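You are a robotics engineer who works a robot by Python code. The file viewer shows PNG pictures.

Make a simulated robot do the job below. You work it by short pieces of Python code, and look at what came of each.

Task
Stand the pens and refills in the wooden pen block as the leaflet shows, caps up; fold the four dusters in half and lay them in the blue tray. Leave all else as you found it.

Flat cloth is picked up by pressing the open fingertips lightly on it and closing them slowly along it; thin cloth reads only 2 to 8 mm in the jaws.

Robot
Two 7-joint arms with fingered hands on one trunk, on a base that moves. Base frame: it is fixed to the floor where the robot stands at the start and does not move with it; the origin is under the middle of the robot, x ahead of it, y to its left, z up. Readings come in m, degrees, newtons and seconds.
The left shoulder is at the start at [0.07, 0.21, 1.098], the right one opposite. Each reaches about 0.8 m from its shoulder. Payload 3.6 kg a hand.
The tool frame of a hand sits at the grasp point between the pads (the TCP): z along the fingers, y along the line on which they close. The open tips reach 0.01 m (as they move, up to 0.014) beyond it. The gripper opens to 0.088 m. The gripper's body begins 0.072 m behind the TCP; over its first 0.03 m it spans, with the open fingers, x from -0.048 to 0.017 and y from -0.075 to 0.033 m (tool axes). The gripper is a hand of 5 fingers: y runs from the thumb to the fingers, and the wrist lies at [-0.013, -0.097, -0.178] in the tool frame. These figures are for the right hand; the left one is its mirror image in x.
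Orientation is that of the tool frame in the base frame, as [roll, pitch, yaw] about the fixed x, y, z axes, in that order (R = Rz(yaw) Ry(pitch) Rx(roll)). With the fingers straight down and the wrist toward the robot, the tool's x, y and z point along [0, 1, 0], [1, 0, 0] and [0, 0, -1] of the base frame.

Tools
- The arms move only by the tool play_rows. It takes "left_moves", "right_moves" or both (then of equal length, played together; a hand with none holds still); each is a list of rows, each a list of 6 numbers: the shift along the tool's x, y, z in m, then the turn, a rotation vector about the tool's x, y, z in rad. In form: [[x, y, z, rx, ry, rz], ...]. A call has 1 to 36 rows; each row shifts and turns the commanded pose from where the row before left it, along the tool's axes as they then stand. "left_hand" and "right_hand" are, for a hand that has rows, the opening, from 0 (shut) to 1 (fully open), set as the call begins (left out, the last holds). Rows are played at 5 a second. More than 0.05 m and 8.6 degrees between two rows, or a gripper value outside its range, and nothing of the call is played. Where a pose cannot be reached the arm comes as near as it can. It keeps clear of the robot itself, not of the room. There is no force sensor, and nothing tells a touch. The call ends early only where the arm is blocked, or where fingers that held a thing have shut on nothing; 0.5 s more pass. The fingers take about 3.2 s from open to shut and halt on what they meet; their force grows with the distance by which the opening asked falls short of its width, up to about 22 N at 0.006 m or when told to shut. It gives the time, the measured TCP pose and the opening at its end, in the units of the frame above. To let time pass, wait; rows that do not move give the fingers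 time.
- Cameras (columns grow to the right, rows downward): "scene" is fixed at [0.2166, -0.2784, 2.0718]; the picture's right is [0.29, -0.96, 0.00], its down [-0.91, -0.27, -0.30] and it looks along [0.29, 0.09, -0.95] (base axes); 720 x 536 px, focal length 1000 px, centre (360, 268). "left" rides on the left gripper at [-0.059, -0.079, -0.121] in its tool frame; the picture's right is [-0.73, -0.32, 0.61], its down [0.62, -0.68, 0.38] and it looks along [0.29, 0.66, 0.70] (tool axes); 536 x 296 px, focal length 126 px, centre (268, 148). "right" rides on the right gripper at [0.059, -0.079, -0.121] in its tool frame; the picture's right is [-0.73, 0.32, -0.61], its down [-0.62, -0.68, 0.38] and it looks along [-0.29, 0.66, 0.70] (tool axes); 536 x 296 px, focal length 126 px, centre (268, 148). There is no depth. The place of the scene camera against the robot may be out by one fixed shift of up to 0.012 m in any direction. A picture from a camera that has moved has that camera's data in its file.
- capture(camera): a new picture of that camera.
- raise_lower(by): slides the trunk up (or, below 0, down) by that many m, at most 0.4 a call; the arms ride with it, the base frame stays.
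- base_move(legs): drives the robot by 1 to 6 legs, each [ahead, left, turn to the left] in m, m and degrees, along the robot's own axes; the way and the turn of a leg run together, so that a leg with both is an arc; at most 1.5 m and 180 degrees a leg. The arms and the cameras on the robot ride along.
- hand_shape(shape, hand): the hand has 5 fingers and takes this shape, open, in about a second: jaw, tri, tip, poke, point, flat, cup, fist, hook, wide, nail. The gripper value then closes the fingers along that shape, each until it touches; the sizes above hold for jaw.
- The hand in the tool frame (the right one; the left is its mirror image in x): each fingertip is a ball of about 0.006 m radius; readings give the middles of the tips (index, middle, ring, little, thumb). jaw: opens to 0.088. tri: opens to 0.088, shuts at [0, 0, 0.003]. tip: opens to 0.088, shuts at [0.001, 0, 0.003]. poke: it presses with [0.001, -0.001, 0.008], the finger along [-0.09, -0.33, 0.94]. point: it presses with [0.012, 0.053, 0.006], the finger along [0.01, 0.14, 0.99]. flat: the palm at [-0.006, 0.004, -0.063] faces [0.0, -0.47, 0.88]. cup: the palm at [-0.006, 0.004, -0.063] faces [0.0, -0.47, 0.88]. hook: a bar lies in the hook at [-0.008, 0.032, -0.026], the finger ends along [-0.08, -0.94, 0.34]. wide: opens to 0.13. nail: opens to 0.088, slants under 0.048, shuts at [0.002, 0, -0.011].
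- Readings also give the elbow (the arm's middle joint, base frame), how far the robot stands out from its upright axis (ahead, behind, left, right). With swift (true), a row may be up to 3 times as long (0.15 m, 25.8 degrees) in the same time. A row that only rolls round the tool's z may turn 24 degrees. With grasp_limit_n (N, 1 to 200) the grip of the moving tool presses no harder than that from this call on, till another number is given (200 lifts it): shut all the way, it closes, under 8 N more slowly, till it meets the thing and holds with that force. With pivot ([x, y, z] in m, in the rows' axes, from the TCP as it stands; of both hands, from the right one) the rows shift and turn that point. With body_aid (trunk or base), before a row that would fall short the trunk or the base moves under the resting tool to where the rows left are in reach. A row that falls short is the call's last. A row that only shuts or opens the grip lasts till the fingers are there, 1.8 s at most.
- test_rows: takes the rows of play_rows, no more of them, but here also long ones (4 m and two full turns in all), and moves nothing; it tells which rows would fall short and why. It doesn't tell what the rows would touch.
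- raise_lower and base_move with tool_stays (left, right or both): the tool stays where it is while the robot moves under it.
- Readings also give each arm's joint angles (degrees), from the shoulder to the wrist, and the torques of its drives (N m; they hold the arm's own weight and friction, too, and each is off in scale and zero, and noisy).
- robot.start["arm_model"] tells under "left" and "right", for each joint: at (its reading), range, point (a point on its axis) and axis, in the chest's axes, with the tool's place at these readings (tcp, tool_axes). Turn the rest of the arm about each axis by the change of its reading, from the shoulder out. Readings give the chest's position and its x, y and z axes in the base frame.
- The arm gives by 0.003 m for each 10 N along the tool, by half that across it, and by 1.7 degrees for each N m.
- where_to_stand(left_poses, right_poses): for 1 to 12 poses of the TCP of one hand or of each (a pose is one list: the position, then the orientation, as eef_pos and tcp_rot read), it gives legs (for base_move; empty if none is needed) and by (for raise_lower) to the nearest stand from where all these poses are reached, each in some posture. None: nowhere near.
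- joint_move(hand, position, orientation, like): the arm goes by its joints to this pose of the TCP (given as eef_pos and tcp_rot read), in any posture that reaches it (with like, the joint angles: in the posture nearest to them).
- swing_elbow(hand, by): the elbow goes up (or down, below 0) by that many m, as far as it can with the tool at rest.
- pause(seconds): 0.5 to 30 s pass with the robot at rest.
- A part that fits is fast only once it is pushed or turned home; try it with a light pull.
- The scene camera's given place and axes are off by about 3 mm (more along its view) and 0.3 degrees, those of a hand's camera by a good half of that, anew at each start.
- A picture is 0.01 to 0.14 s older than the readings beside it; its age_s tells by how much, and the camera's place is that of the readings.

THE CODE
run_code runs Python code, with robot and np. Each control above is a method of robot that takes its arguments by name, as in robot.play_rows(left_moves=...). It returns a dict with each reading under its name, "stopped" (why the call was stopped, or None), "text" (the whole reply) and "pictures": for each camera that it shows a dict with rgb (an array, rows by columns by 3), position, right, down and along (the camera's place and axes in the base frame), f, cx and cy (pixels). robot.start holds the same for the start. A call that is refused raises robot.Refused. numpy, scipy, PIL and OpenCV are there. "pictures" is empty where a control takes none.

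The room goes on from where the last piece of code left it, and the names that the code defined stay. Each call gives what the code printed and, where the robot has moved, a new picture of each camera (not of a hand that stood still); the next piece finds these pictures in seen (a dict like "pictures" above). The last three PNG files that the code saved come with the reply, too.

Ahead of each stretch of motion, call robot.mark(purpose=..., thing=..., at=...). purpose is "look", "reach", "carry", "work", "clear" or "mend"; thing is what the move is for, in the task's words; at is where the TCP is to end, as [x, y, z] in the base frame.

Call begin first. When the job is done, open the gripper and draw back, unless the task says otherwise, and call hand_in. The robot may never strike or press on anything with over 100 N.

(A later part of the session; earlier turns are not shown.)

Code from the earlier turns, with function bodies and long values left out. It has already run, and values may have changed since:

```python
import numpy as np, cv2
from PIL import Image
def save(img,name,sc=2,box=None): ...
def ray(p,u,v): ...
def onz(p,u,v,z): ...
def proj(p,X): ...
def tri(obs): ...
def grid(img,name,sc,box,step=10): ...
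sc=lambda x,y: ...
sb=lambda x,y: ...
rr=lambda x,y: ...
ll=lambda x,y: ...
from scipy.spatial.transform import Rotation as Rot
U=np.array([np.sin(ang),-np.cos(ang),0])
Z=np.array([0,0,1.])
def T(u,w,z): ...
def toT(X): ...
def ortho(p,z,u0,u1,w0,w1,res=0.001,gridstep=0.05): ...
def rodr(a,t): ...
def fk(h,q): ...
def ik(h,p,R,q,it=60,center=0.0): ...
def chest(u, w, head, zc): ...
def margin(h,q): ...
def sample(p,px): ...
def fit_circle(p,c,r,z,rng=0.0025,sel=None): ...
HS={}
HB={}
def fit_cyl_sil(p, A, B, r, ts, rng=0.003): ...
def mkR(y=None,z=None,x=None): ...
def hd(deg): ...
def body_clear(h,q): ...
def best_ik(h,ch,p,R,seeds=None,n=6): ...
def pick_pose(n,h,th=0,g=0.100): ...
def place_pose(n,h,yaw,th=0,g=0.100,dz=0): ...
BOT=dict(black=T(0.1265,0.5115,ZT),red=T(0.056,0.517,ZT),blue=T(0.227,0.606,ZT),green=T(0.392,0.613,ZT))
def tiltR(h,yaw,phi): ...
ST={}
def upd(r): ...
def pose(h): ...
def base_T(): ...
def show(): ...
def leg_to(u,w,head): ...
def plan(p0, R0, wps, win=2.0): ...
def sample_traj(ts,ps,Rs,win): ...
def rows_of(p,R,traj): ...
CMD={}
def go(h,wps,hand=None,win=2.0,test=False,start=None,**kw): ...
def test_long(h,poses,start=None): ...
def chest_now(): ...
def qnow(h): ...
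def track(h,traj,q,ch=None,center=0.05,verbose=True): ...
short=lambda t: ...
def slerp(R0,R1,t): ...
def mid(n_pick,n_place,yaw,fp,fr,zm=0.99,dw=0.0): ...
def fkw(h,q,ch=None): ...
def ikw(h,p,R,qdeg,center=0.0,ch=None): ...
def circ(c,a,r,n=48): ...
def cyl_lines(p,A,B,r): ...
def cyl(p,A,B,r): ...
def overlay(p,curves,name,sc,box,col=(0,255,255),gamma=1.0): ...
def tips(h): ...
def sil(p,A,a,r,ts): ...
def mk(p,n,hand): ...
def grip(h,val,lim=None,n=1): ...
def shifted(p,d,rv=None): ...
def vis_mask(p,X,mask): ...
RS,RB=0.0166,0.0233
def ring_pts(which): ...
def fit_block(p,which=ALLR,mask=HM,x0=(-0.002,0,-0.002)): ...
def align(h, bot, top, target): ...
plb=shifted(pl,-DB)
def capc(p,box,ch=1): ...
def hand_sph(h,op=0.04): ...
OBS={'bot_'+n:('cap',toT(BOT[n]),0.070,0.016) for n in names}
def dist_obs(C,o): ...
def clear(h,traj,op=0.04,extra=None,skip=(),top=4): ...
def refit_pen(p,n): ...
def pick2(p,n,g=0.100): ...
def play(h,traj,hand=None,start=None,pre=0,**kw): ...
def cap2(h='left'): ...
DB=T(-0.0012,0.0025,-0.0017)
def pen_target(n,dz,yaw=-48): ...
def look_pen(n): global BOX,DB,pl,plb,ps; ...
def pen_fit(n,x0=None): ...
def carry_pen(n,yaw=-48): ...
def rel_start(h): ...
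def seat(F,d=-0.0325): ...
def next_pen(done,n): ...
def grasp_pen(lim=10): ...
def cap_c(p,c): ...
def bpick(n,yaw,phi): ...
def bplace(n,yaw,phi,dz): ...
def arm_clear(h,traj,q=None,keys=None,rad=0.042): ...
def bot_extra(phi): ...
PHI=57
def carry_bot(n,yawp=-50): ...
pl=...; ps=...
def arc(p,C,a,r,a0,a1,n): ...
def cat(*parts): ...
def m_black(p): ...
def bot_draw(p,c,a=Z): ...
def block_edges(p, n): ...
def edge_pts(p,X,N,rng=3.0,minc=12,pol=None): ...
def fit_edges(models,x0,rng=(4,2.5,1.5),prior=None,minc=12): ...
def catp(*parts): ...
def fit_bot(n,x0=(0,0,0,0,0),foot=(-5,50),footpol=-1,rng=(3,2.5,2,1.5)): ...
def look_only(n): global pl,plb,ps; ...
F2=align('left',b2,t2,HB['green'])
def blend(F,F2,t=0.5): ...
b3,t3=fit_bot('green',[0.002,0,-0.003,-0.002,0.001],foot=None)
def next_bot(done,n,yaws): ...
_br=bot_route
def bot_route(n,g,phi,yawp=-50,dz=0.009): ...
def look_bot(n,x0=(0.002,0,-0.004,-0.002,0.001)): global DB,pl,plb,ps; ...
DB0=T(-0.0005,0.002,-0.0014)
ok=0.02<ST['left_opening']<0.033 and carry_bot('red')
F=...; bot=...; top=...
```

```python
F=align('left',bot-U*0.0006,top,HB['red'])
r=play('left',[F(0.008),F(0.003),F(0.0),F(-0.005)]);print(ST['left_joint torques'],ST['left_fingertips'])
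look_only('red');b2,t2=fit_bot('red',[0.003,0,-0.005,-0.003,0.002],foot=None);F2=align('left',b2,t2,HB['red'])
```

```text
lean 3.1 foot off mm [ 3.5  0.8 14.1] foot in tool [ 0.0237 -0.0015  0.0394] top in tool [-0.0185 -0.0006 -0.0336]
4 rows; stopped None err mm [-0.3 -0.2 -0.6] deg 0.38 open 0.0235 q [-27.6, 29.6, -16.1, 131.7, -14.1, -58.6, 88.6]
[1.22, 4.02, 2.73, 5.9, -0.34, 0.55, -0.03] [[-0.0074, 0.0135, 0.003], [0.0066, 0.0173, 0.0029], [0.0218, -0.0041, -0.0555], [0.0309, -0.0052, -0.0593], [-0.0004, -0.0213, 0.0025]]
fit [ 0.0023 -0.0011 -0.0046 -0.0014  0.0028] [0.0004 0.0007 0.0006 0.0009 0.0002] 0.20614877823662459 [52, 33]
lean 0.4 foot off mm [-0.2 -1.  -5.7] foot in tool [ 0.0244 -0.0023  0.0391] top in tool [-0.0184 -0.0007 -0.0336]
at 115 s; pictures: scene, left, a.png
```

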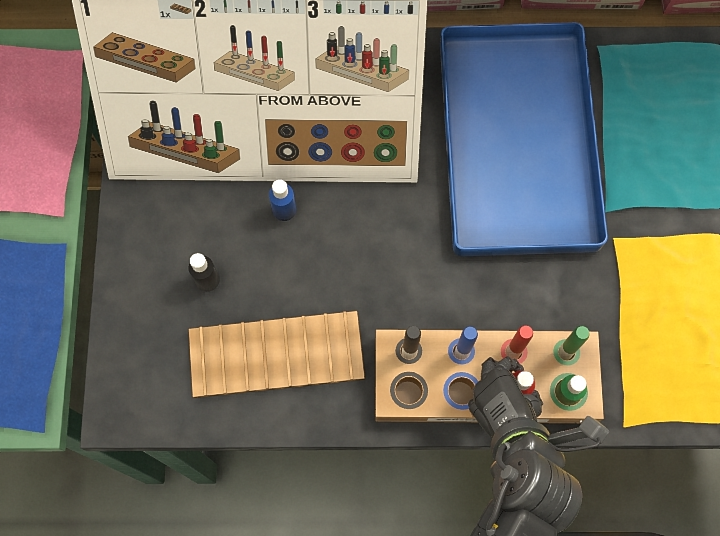

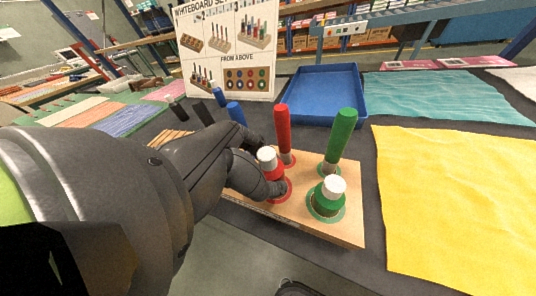

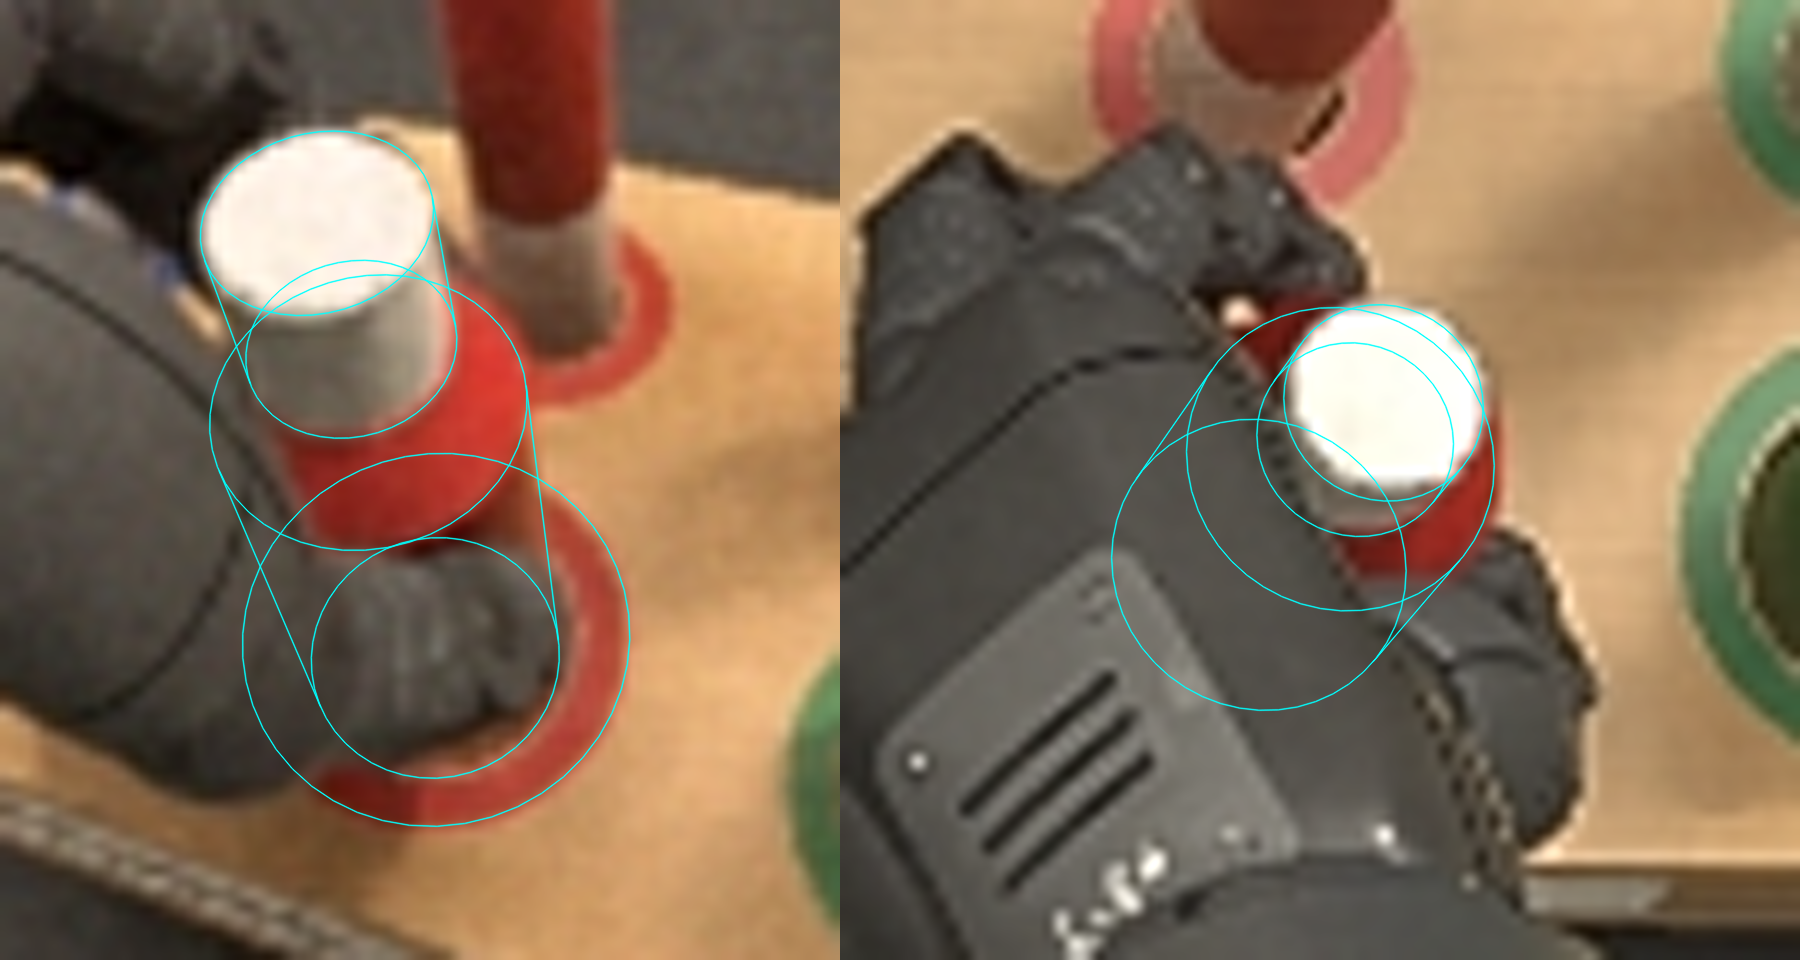

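```python
seat(blend(F,F2),-0.0318)
e=pose('left')[0][2]-CMD['left'][0][2]
if e<0.004: print(next_bot('red','blue',(-25,-15,-5)))
```

```text
5 rows; stopped None err mm [-0.9 -0.   0.4] deg 0.35 open 0.0236 q [-27.7, 27.9, -16.7, 126.7, -16.6, -54.2, 89.2]
[0.29, 3.72, 2.23, 5.12, -0.3, 0.25, -0.11] [0.5207 0.3568 0.8556]
-25 every row is in reach [(0.005, 'bot_blue', 17, 2), (0.008, 'seat_red', 0, 2), (0.014, 'pen_red', 0, 0), (0.018, 'pen_blue', 2, 3)] (0.084, 'pen_black', 19)
9 rows; stopped None err mm [-0.1 -0.2  0.1] deg 0.35 open 0.0449 q [-31.8, 33.2, -12.6, 136.5, -12.1, -59.6, 89.1]
17 rows; stopped None err mm [-1.5 -0.8 -1.5] deg 0.41 open 0.0486 q [26.8, 37.9, -19.1, 54.3, 16.2, -34.9, 84.0]
True
at 124 s; pictures: scene, left, a.png
```

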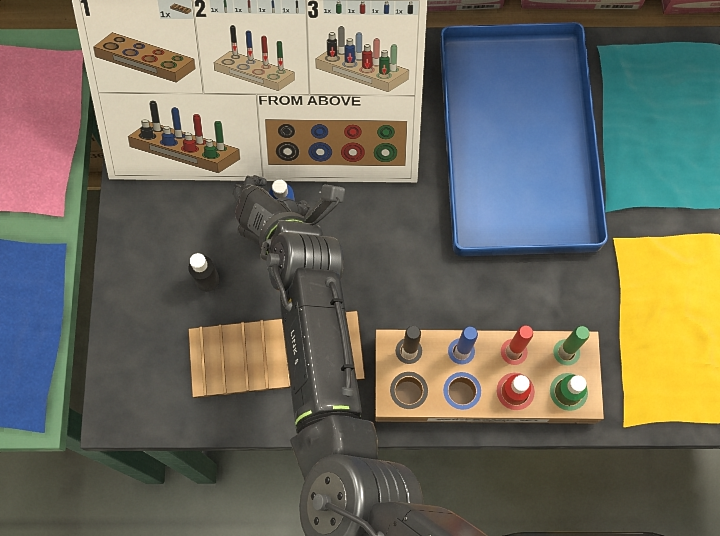

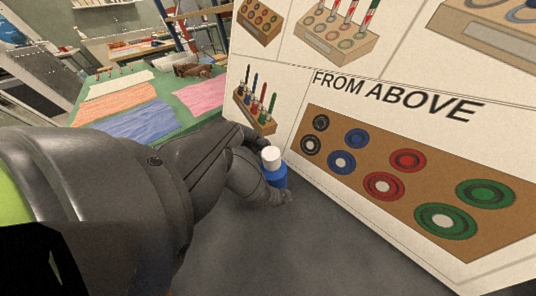

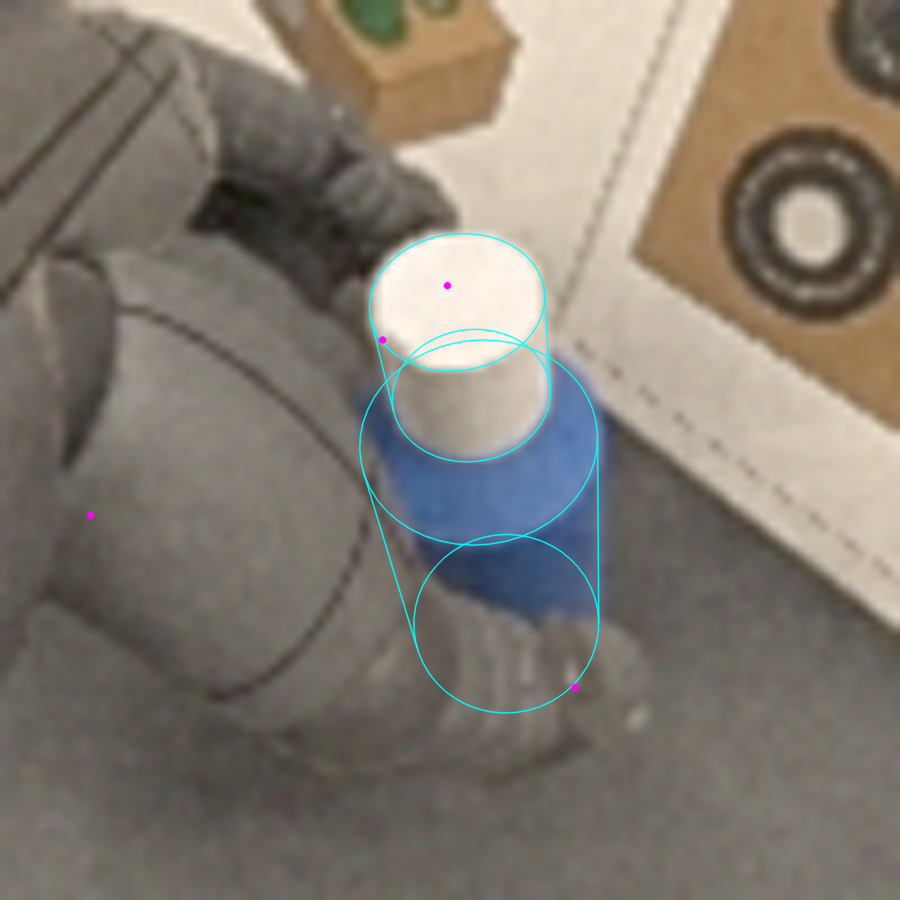

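```python
BF=np.array([0.024,-0.002,0.0397]);BT=np.array([-0.0184,-0.0007,-0.0333])
def bplace(n,yaw,phi,dz):
    R=tiltR('left',yaw,phi);a=R@(BT-BF);a/=np.linalg.norm(a);c=np.cross(a,Z)
    R=Rot.from_rotvec(c).as_matrix()@R
    return HB[n]+DB+Z*(dz+0.001)-R@BF,R
grip('left',0,9)
ok=0.02<ST['left_opening']<0.033 and carry_bot('blue');print(ok,ST['left_fingertips'])
if ok: bot,top=look_bot('blue',(0.003,0,-0.005,-0.002,0.002));F=align('left',bot,top,HB['blue'])
```

```text
grip None 125.8 0.0246 [[-0.0072, 0.0163, 0.0028], [0.0067, 0.0186, 0.004], [0.0216, -0.0057, -0.051], [0.0291, -0.0062, -0.0562], [-0.0001, -0.0212, 0.0021]]
every row is in reach [(0.007, 'block', 15, 22), (0.012, 'pen_blue', 15, 0), (0.024, 'leaflet', 0, 22)] (0.084, 'pen_black', 0)
16 rows; stopped None err mm [-0.1 -0.2 -0.1] deg 0.28 open 0.0239 q [-32.8, 44.0, -7.2, 132.8, -4.5, -53.7, 95.0]
True [[-0.0072, 0.0163, 0.0028], [0.0074, 0.0187, 0.004], [0.0222, -0.0047, -0.0542], [0.0311, -0.0053, -0.0593], [-0.0001, -0.0212, 0.0021]]
block [-0.0003  0.0023 -0.0015] [0.0001 0.0002 0.0003] 0.07761119644892049 [34]
fit [ 0.0035  0.0014 -0.0036 -0.0033  0.0018] [0.0002 0.0003 0.0003 0.0004 0.0002] 0.1749014827448892 [63, 34]
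lean 1.2 foot off mm [0.6 1.9 9.2] foot in tool [ 0.0227 -0.0012  0.0413] top in tool [-0.0198 -0.0013 -0.0316]
at 130 s; pictures: scene, left, b.png, a.png
```

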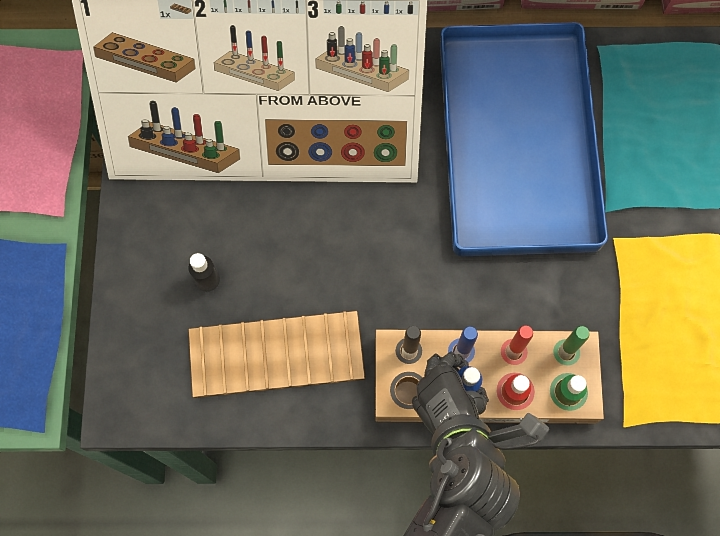

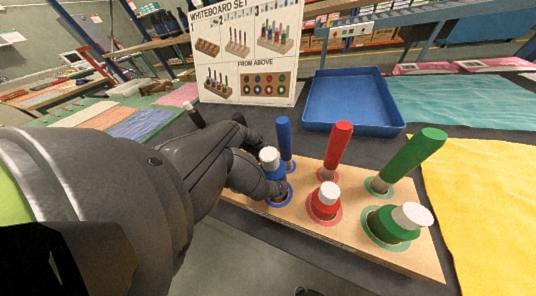

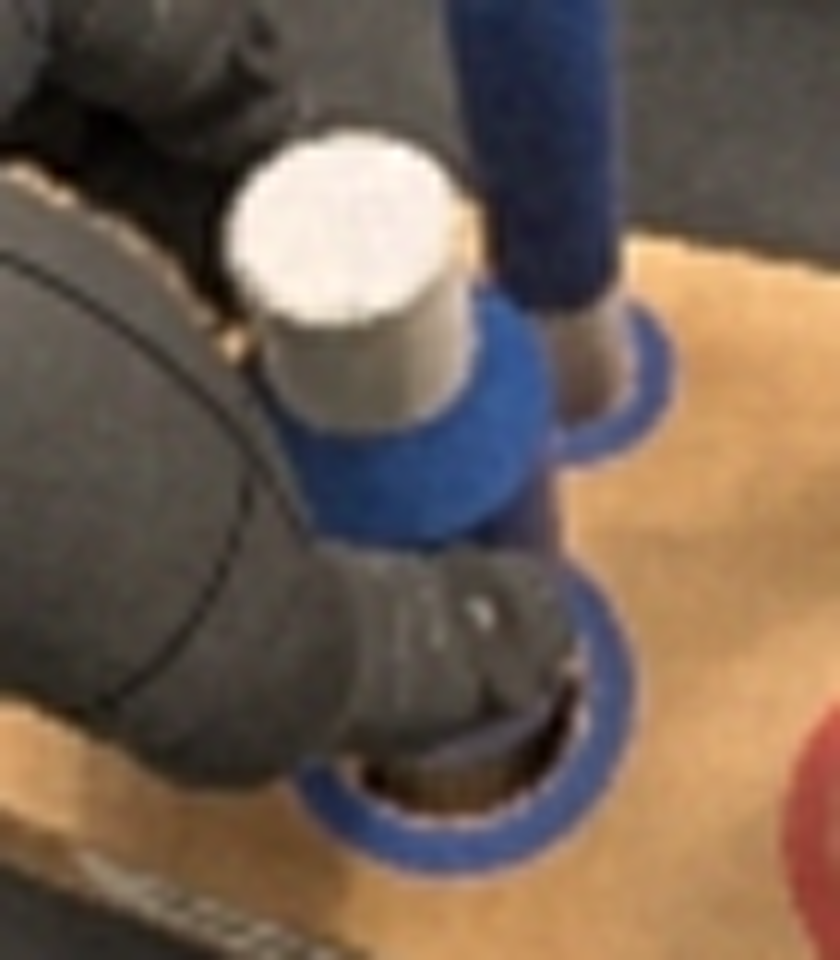

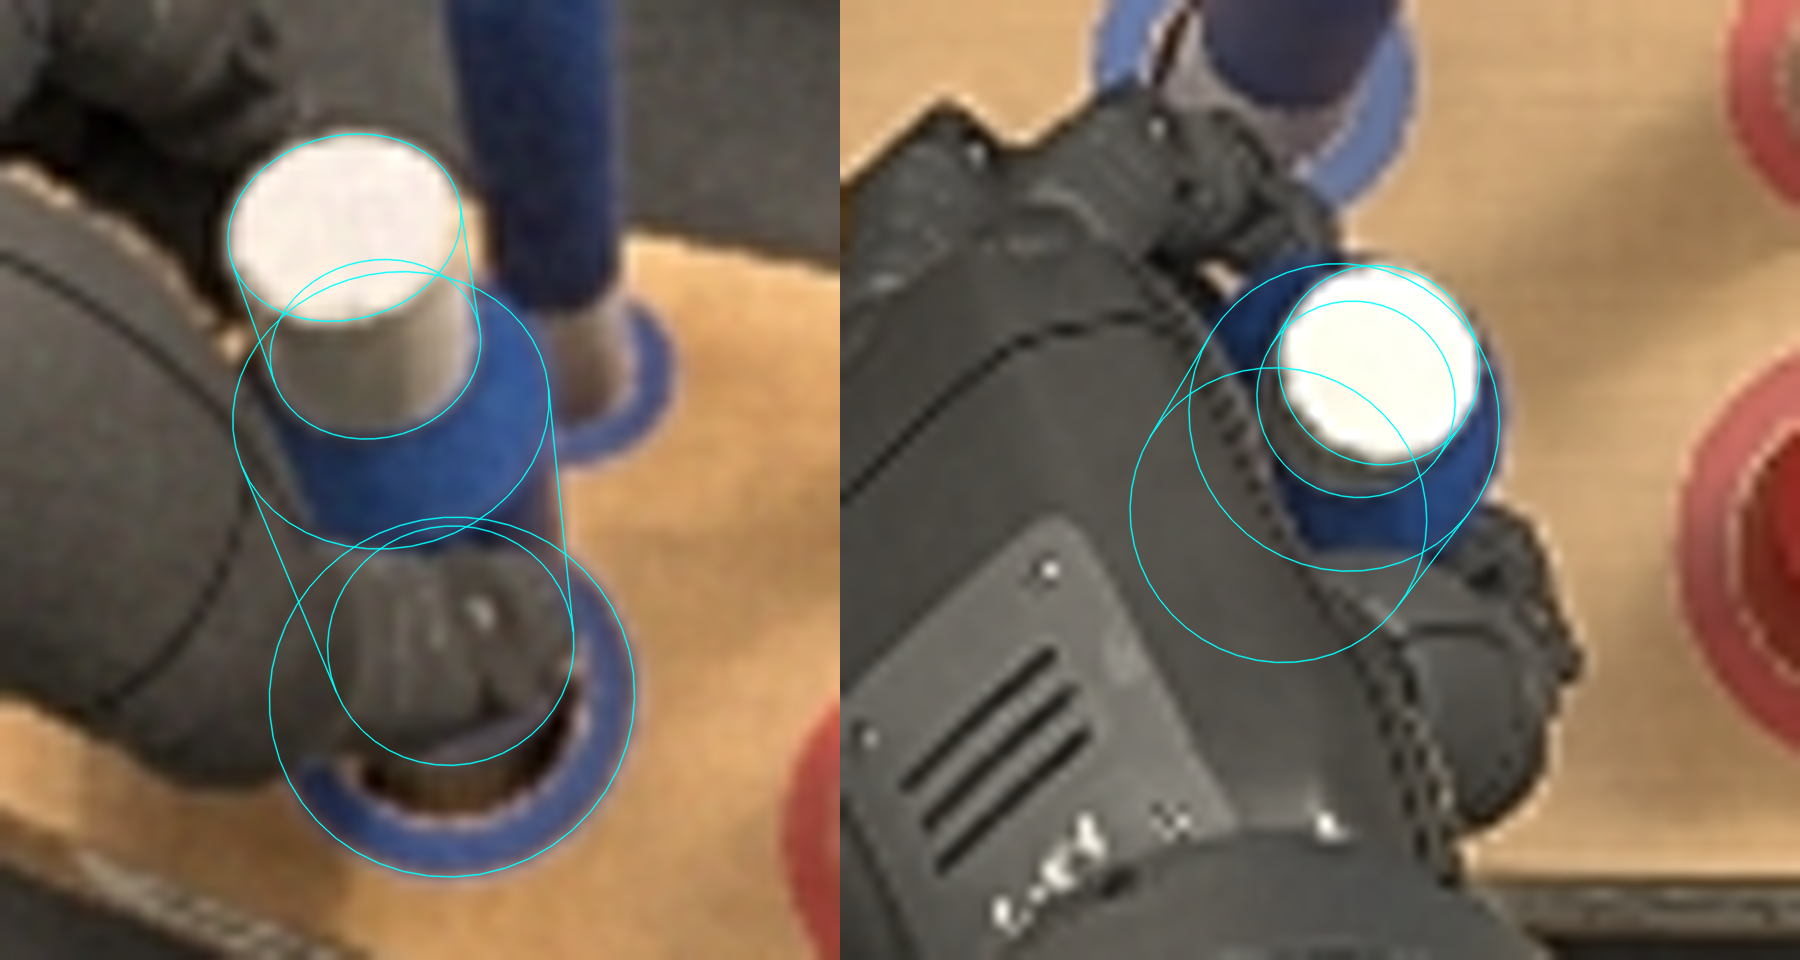

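```python
def insert_bot(n,F):
    r=play('left',[F(0.005),F(0.001),F(-0.004),F(-0.011),F(-0.019),F(-0.026),F(-0.030),F(-0.0318)]);print(ST['left_joint torques'],toT(pose('left')[0]))
    look_only(n);b,t=fit_bot(n,[0.003,0,-0.004,-0.003,0.002],foot=None);print('foot',toT(b-HB[n]),'top',toT(t-HB[n]))
    Image.open('a.png').save('c.png')
    return toT(t-HB[n])[2]<0.057 and pose('left')[0][2]-CMD['left'][0][2]<0.004
F=align('left',bot-U*0.0003,top,HB['blue'])
if insert_bot('blue',F): print(next_bot('blue','black',(-25,-15,-5)))
```

```text
lean 1.4 foot off mm [0.3 1.9 9.2] foot in tool [ 0.0229 -0.001   0.0412] top in tool [-0.0198 -0.0013 -0.0316]
8 rows; stopped None err mm [ 0.6 -0.2  0.5] deg 0.2 open 0.0239 q [-31.9, 40.5, -9.4, 125.2, -6.6, -47.1, 94.6]
[0.1, 4.61, 2.93, 4.96, -0.28, 0.21, -0.16] [0.4547 0.3558 0.8567]
fit [ 0.0028  0.0013 -0.003  -0.003   0.0022] [0.0004 0.0007 0.0005 0.0009 0.0003] 0.1738318672197551 [50, 34]
foot [ 0.0002 -0.0002 -0.031 ] top [ 0.0004 -0.0002  0.0534]
-25 every row is in reach [(0.005, 'bot_black', 15, 2), (0.008, 'seat_blue', 0, 2), (0.017, 'pen_blue', 0, 0), (0.018, 'pen_black', 2, 3)] (0.131, 'bot_black', 17)
9 rows; stopped None err mm [ 0.6  0.1 -0.3] deg 0.16 open 0.0453 q [-39.3, 47.2, -1.7, 133.8, -1.8, -50.0, 96.9]
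15 rows; stopped None err mm [-0.7  0.8 -0.6] deg 0.5 open 0.05 q [10.5, 54.4, -17.0, 60.1, 37.5, -25.1, 76.6]
True
at 138 s; pictures: scene, left, c.png, a.png
```

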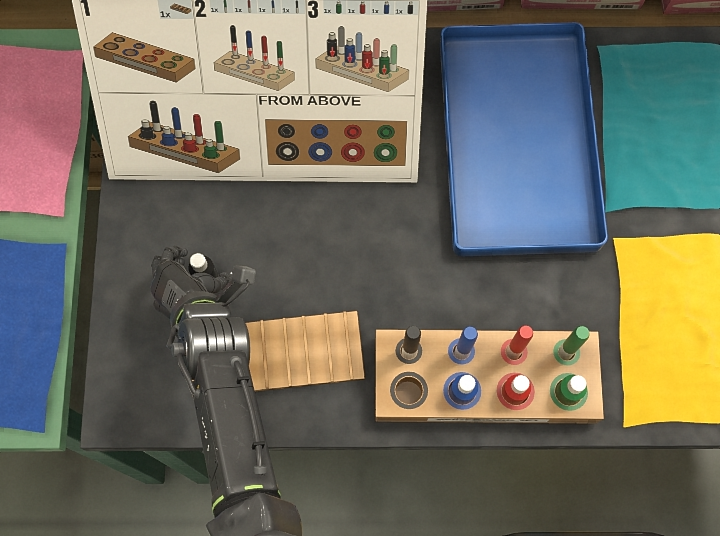

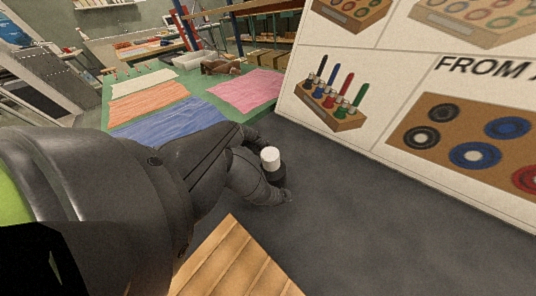

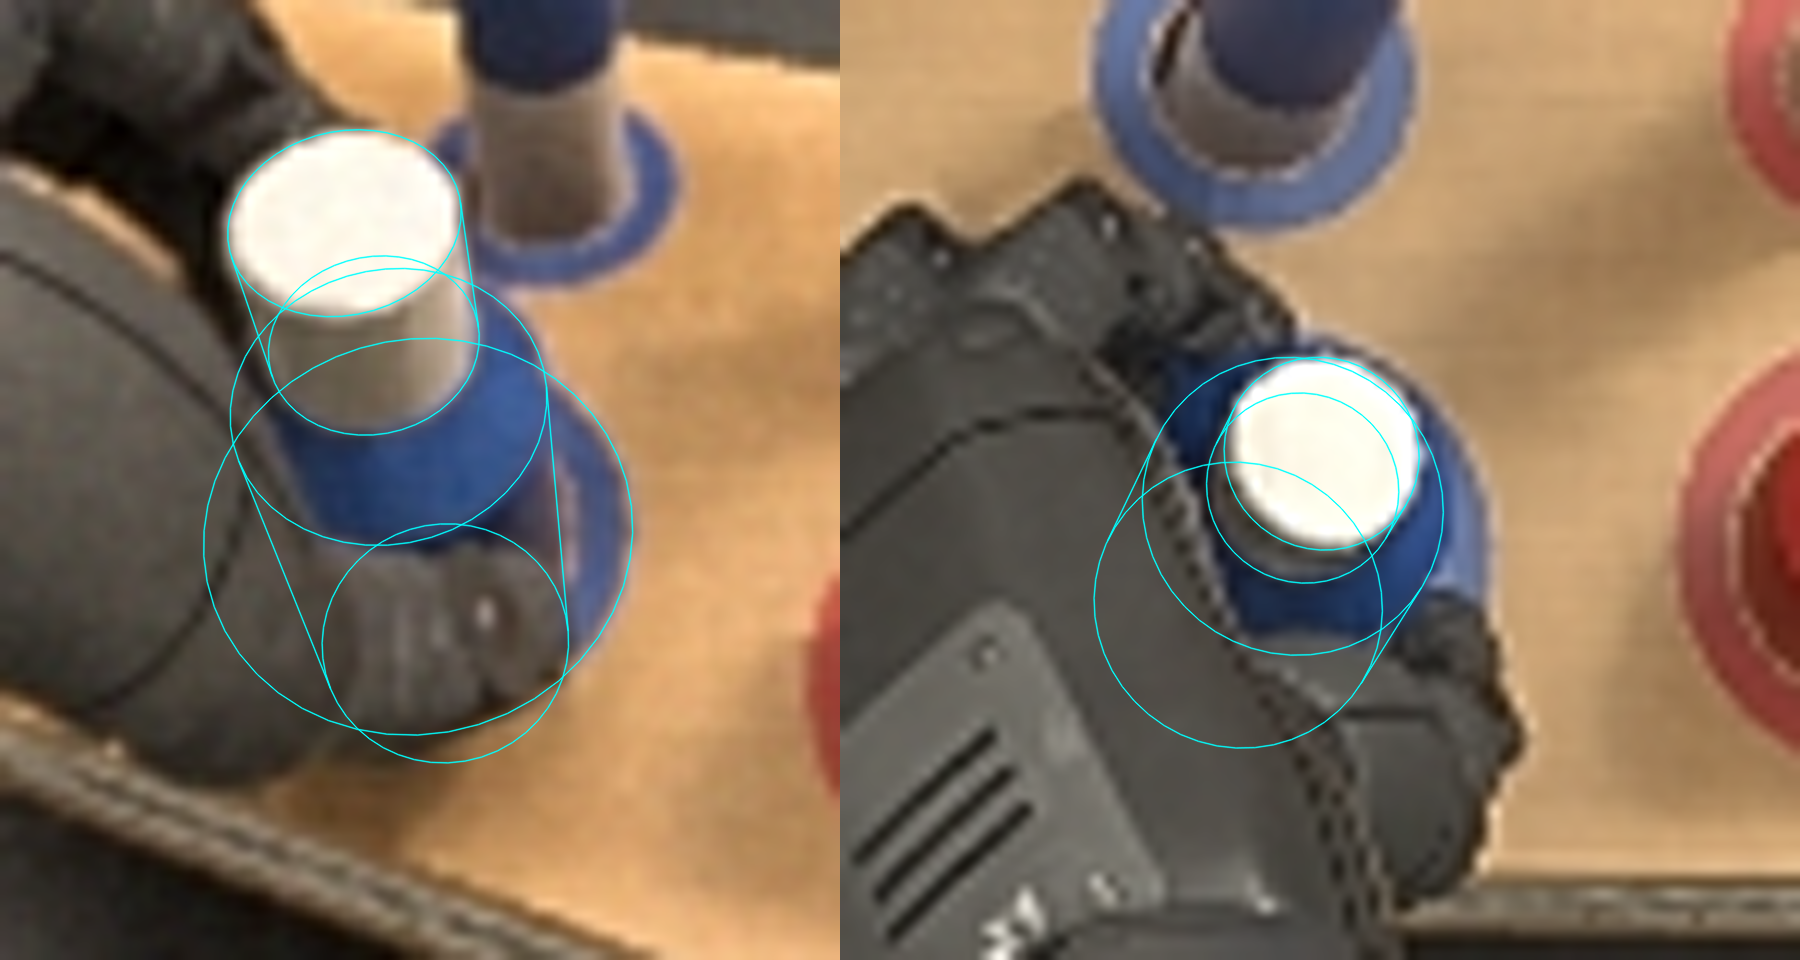

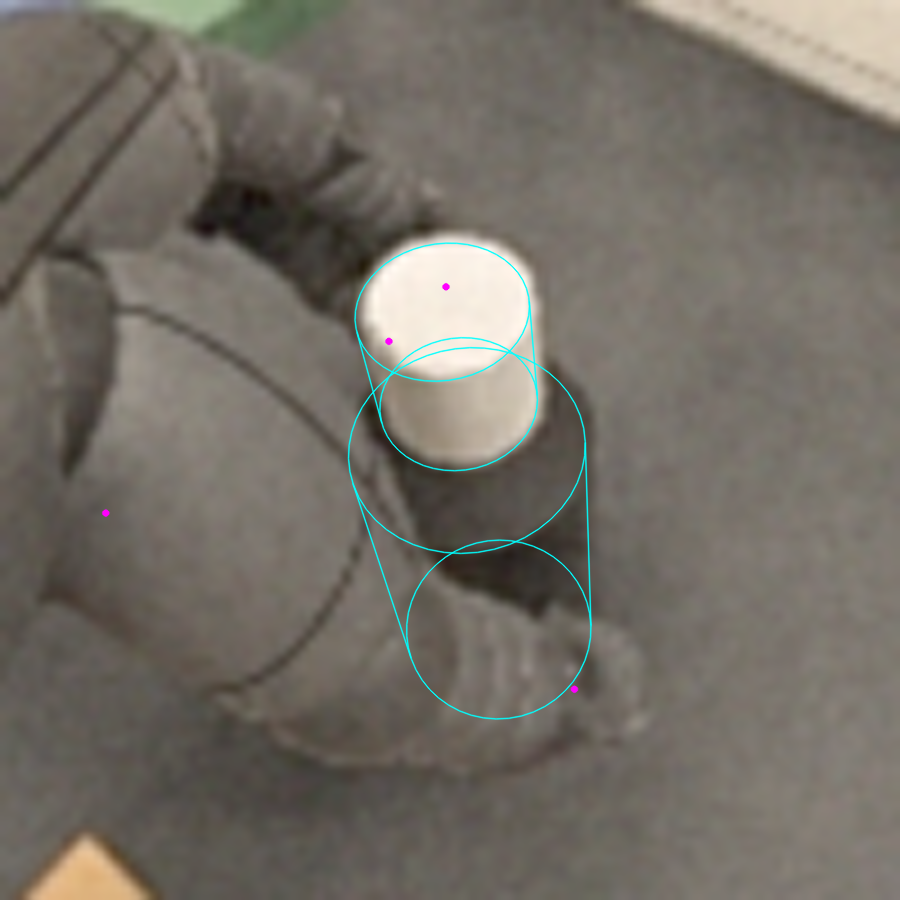

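```python
BF=np.array([0.0235,-0.0015,0.0405]);BT=np.array([-0.019,-0.001,-0.0326])
grip('left',0,9)
ok=0.02<ST['left_opening']<0.033 and carry_bot('black');print(ok,ST['left_fingertips'])
if ok: bot,top=look_bot('black',(0.003,0,-0.004,-0.002,0.002));F=align('left',bot,top,HB['black'])
```

```text
grip None 140.5 0.0241 [[-0.0072, 0.013, 0.0027], [0.0069, 0.0169, 0.0027], [0.0194, -0.0062, -0.0515], [0.0296, -0.0075, -0.0561], [-0.0002, -0.0226, 0.0014]]
every row is in reach [(0.007, 'block', 13, 22), (0.012, 'pen_black', 13, 0), (0.035, 'seat_blue', 13, 2)] (0.132, 'bot_black', 0)
14 rows; stopped None err mm [ 1.2  0.4 -0.1] deg 0.43 open 0.0242 q [-41.0, 48.8, 6.1, 128.0, 6.5, -43.4, 91.9]
True [[-0.0072, 0.013, 0.0027], [0.0089, 0.0165, 0.0025], [0.0215, -0.004, -0.0552], [0.0308, -0.0052, -0.059], [-0.0002, -0.0226, 0.0014]]
block [ 0.      0.0027 -0.0015] [0.0001 0.0002 0.0003] 0.07909477237952106 [34]
fit [ 0.0033 -0.0017 -0.0045 -0.0018  0.0015] [0.0002 0.0003 0.0003 0.0004 0.0003] 0.18290136010812993 [63, 35]
lean 0.3 foot off mm [ 1.2 -1.8  9.3] foot in tool [ 0.0247 -0.0034  0.0405] top in tool [-0.0179 -0.0021 -0.0323]
at 144 s; pictures: scene, left, b.png, a.png
```

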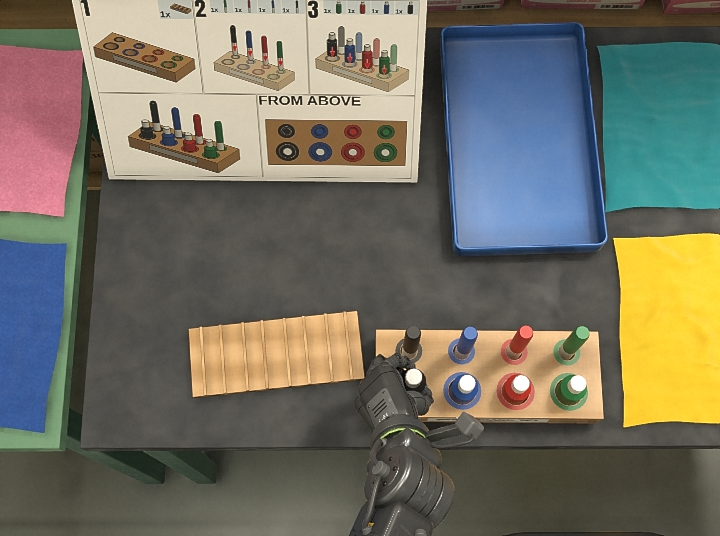

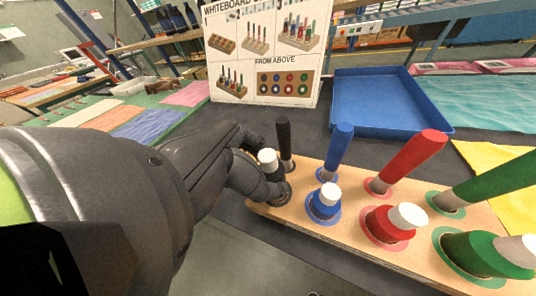

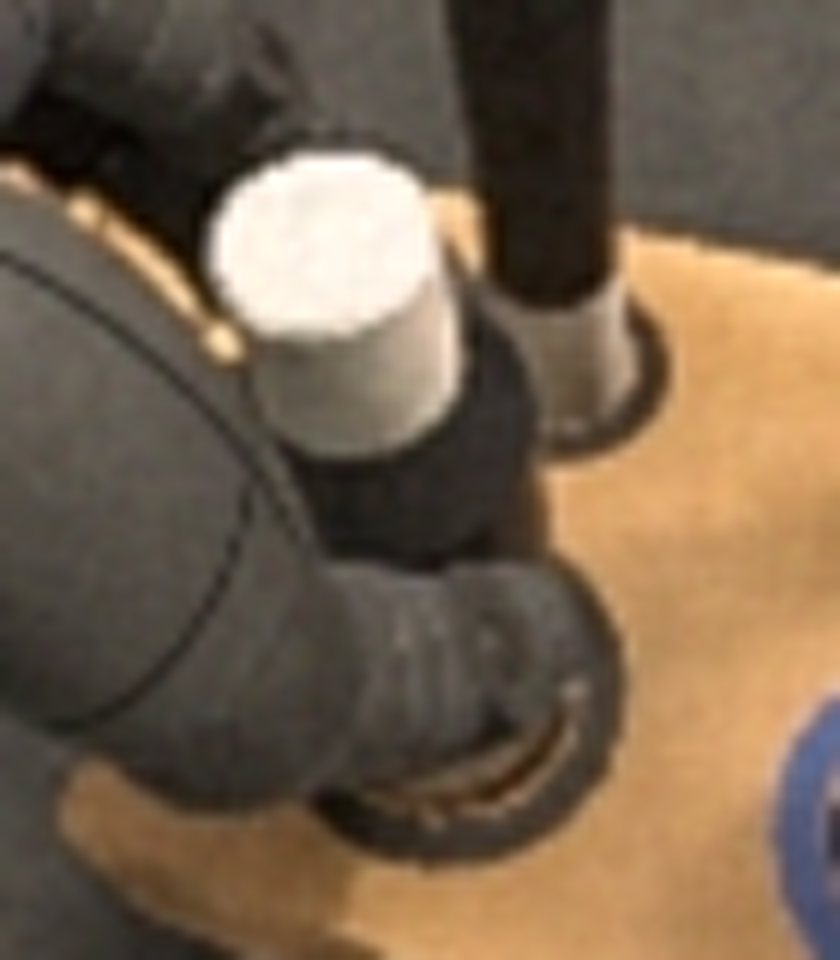

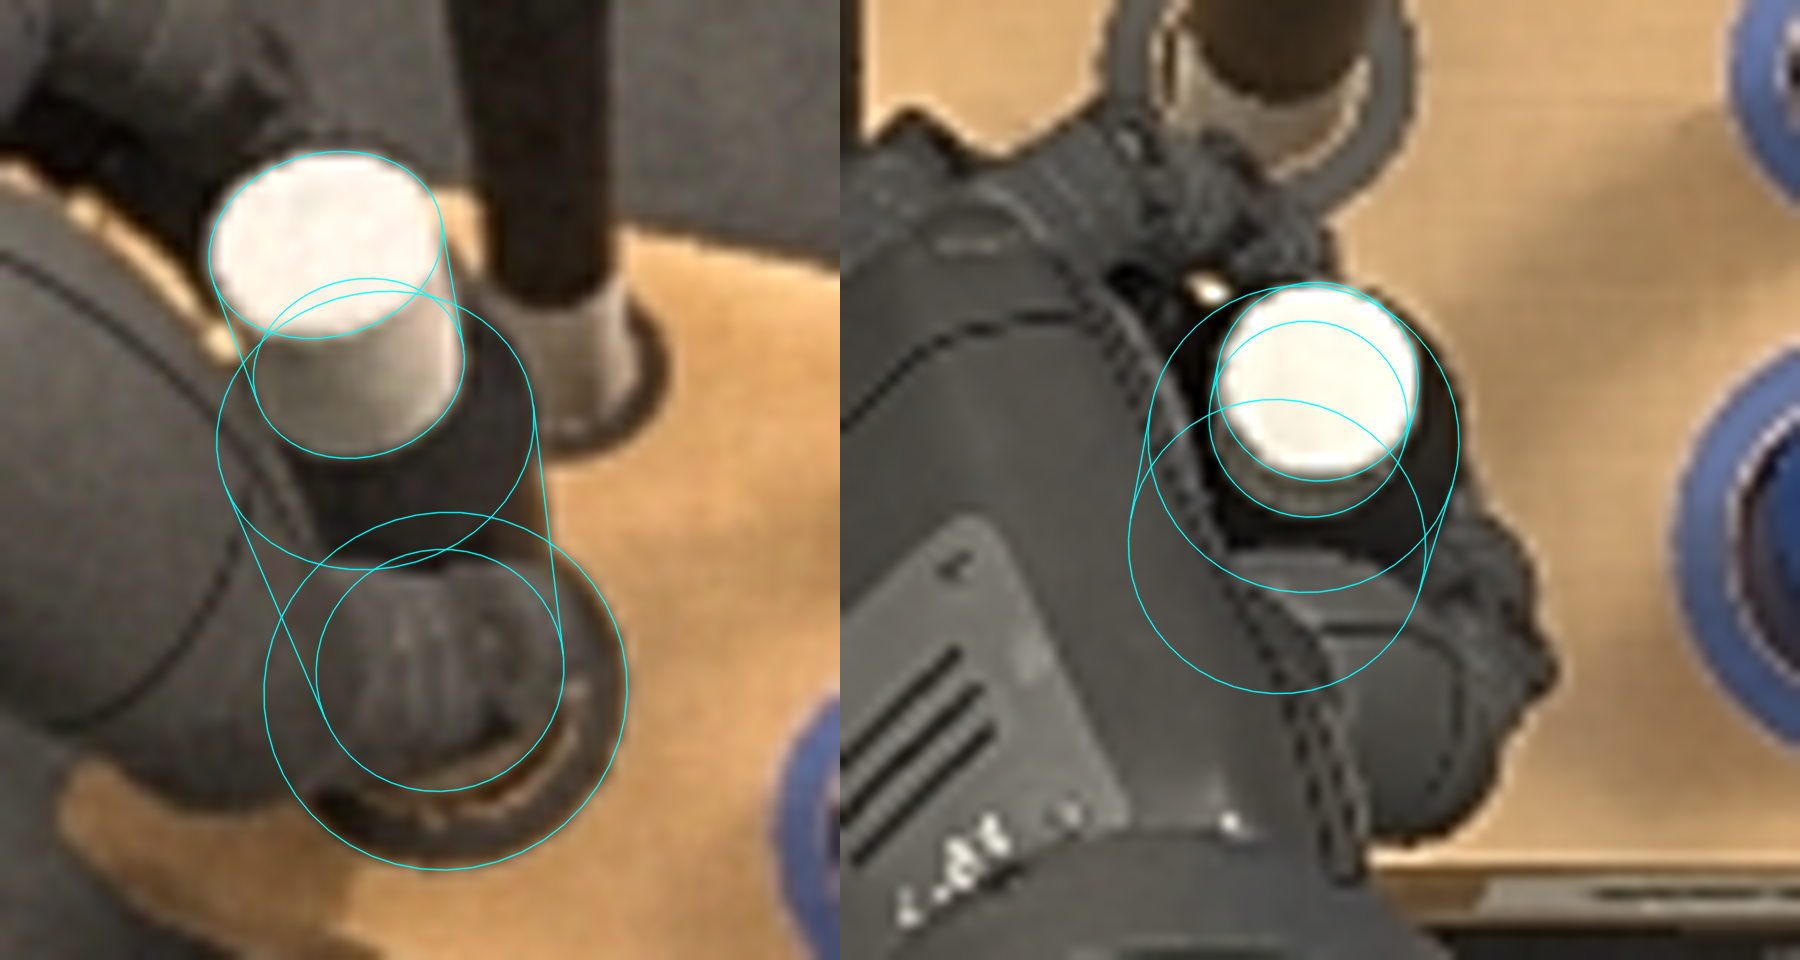

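```python
PL_last=pl
F=align('left',bot-U*0.0003,top,HB['black'])
if insert_bot('black',F):
    OBS['seat_black']=('cap',toT(HB['black']+DB)-[0,0,0.03],0.072,0.0125)
    p0,R0=CMD['left'];fw=R0[:,2]*[1,1,0];fw/=np.linalg.norm(fw)
    back=p0+Z*0.045-fw*0.022;up=back+Z*0.085
    w1=[(back,R0,0.018),(up,R0,0.035)];print(short(go('left',w1,test=True)),clear('left',plan(p0,R0,w1)[1:],0.045,skip=('table','block')))
    robot.mark(purpose='clear',thing='black refill',at=up.tolist())
    play('left',plan(p0,R0,w1,1.5),hand=0.045/0.088,pre=4,start=CMD['left']);show()
```

```text
lean 0.3 foot off mm [ 0.9 -1.8  9.3] foot in tool [ 0.0249 -0.0032  0.0404] top in tool [-0.0179 -0.0021 -0.0323]
8 rows; stopped None err mm [ 0.4 -0.2  0.4] deg 0.14 open 0.0243 q [-37.1, 45.3, 0.5, 120.3, 2.3, -38.1, 91.4]
[1.61, 5.87, 4.19, 4.79, -0.23, 0.38, -0.11] [0.3894 0.3591 0.8571]
fit [ 0.003  -0.0032 -0.0041 -0.0003  0.002 ] [0.0007 0.0008 0.0008 0.0009 0.0003] 0.24576029035984256 [49, 34]
foot [ 0.0005 -0.0018 -0.0308] top [ 0.0006 -0.0004  0.0536]
every row is in reach [(0.005, 'seat_black', 0, 2), (0.014, 'pen_black', 0, 0), (0.036, 'seat_blue', 0, 2), (0.07, 'pen_blue', 0, 0)]
11 rows; stopped None err mm [ 0.1 -0.4 -0.9] deg 0.18 open 0.0448 q [-55.2, 52.8, 29.5, 140.6, 22.6, -49.4, 87.9]
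t 150.0 stopped None base [ 0.72  -0.012  0.05 ] chest z 1.2824
  left [0.3726 0.3443 0.9858] [179.3, 30.4, 146.7] open 0.0448 q [-55.2, 52.8, 29.5, 140.6, 22.6, -49.4, 87.9] elbow [ 0.257 -0.069  1.162]
  right [1.1469 0.3649 1.1277] [-179.9, -0.1, 106.8] open 0.0877 q [4.2, 142.7, -40.6, 129.1, -32.8, 3.6, 160.0] elbow [1.131  0.0659 1.516 ]
at 150 s; pictures: scene, left, a.png, c.png
```

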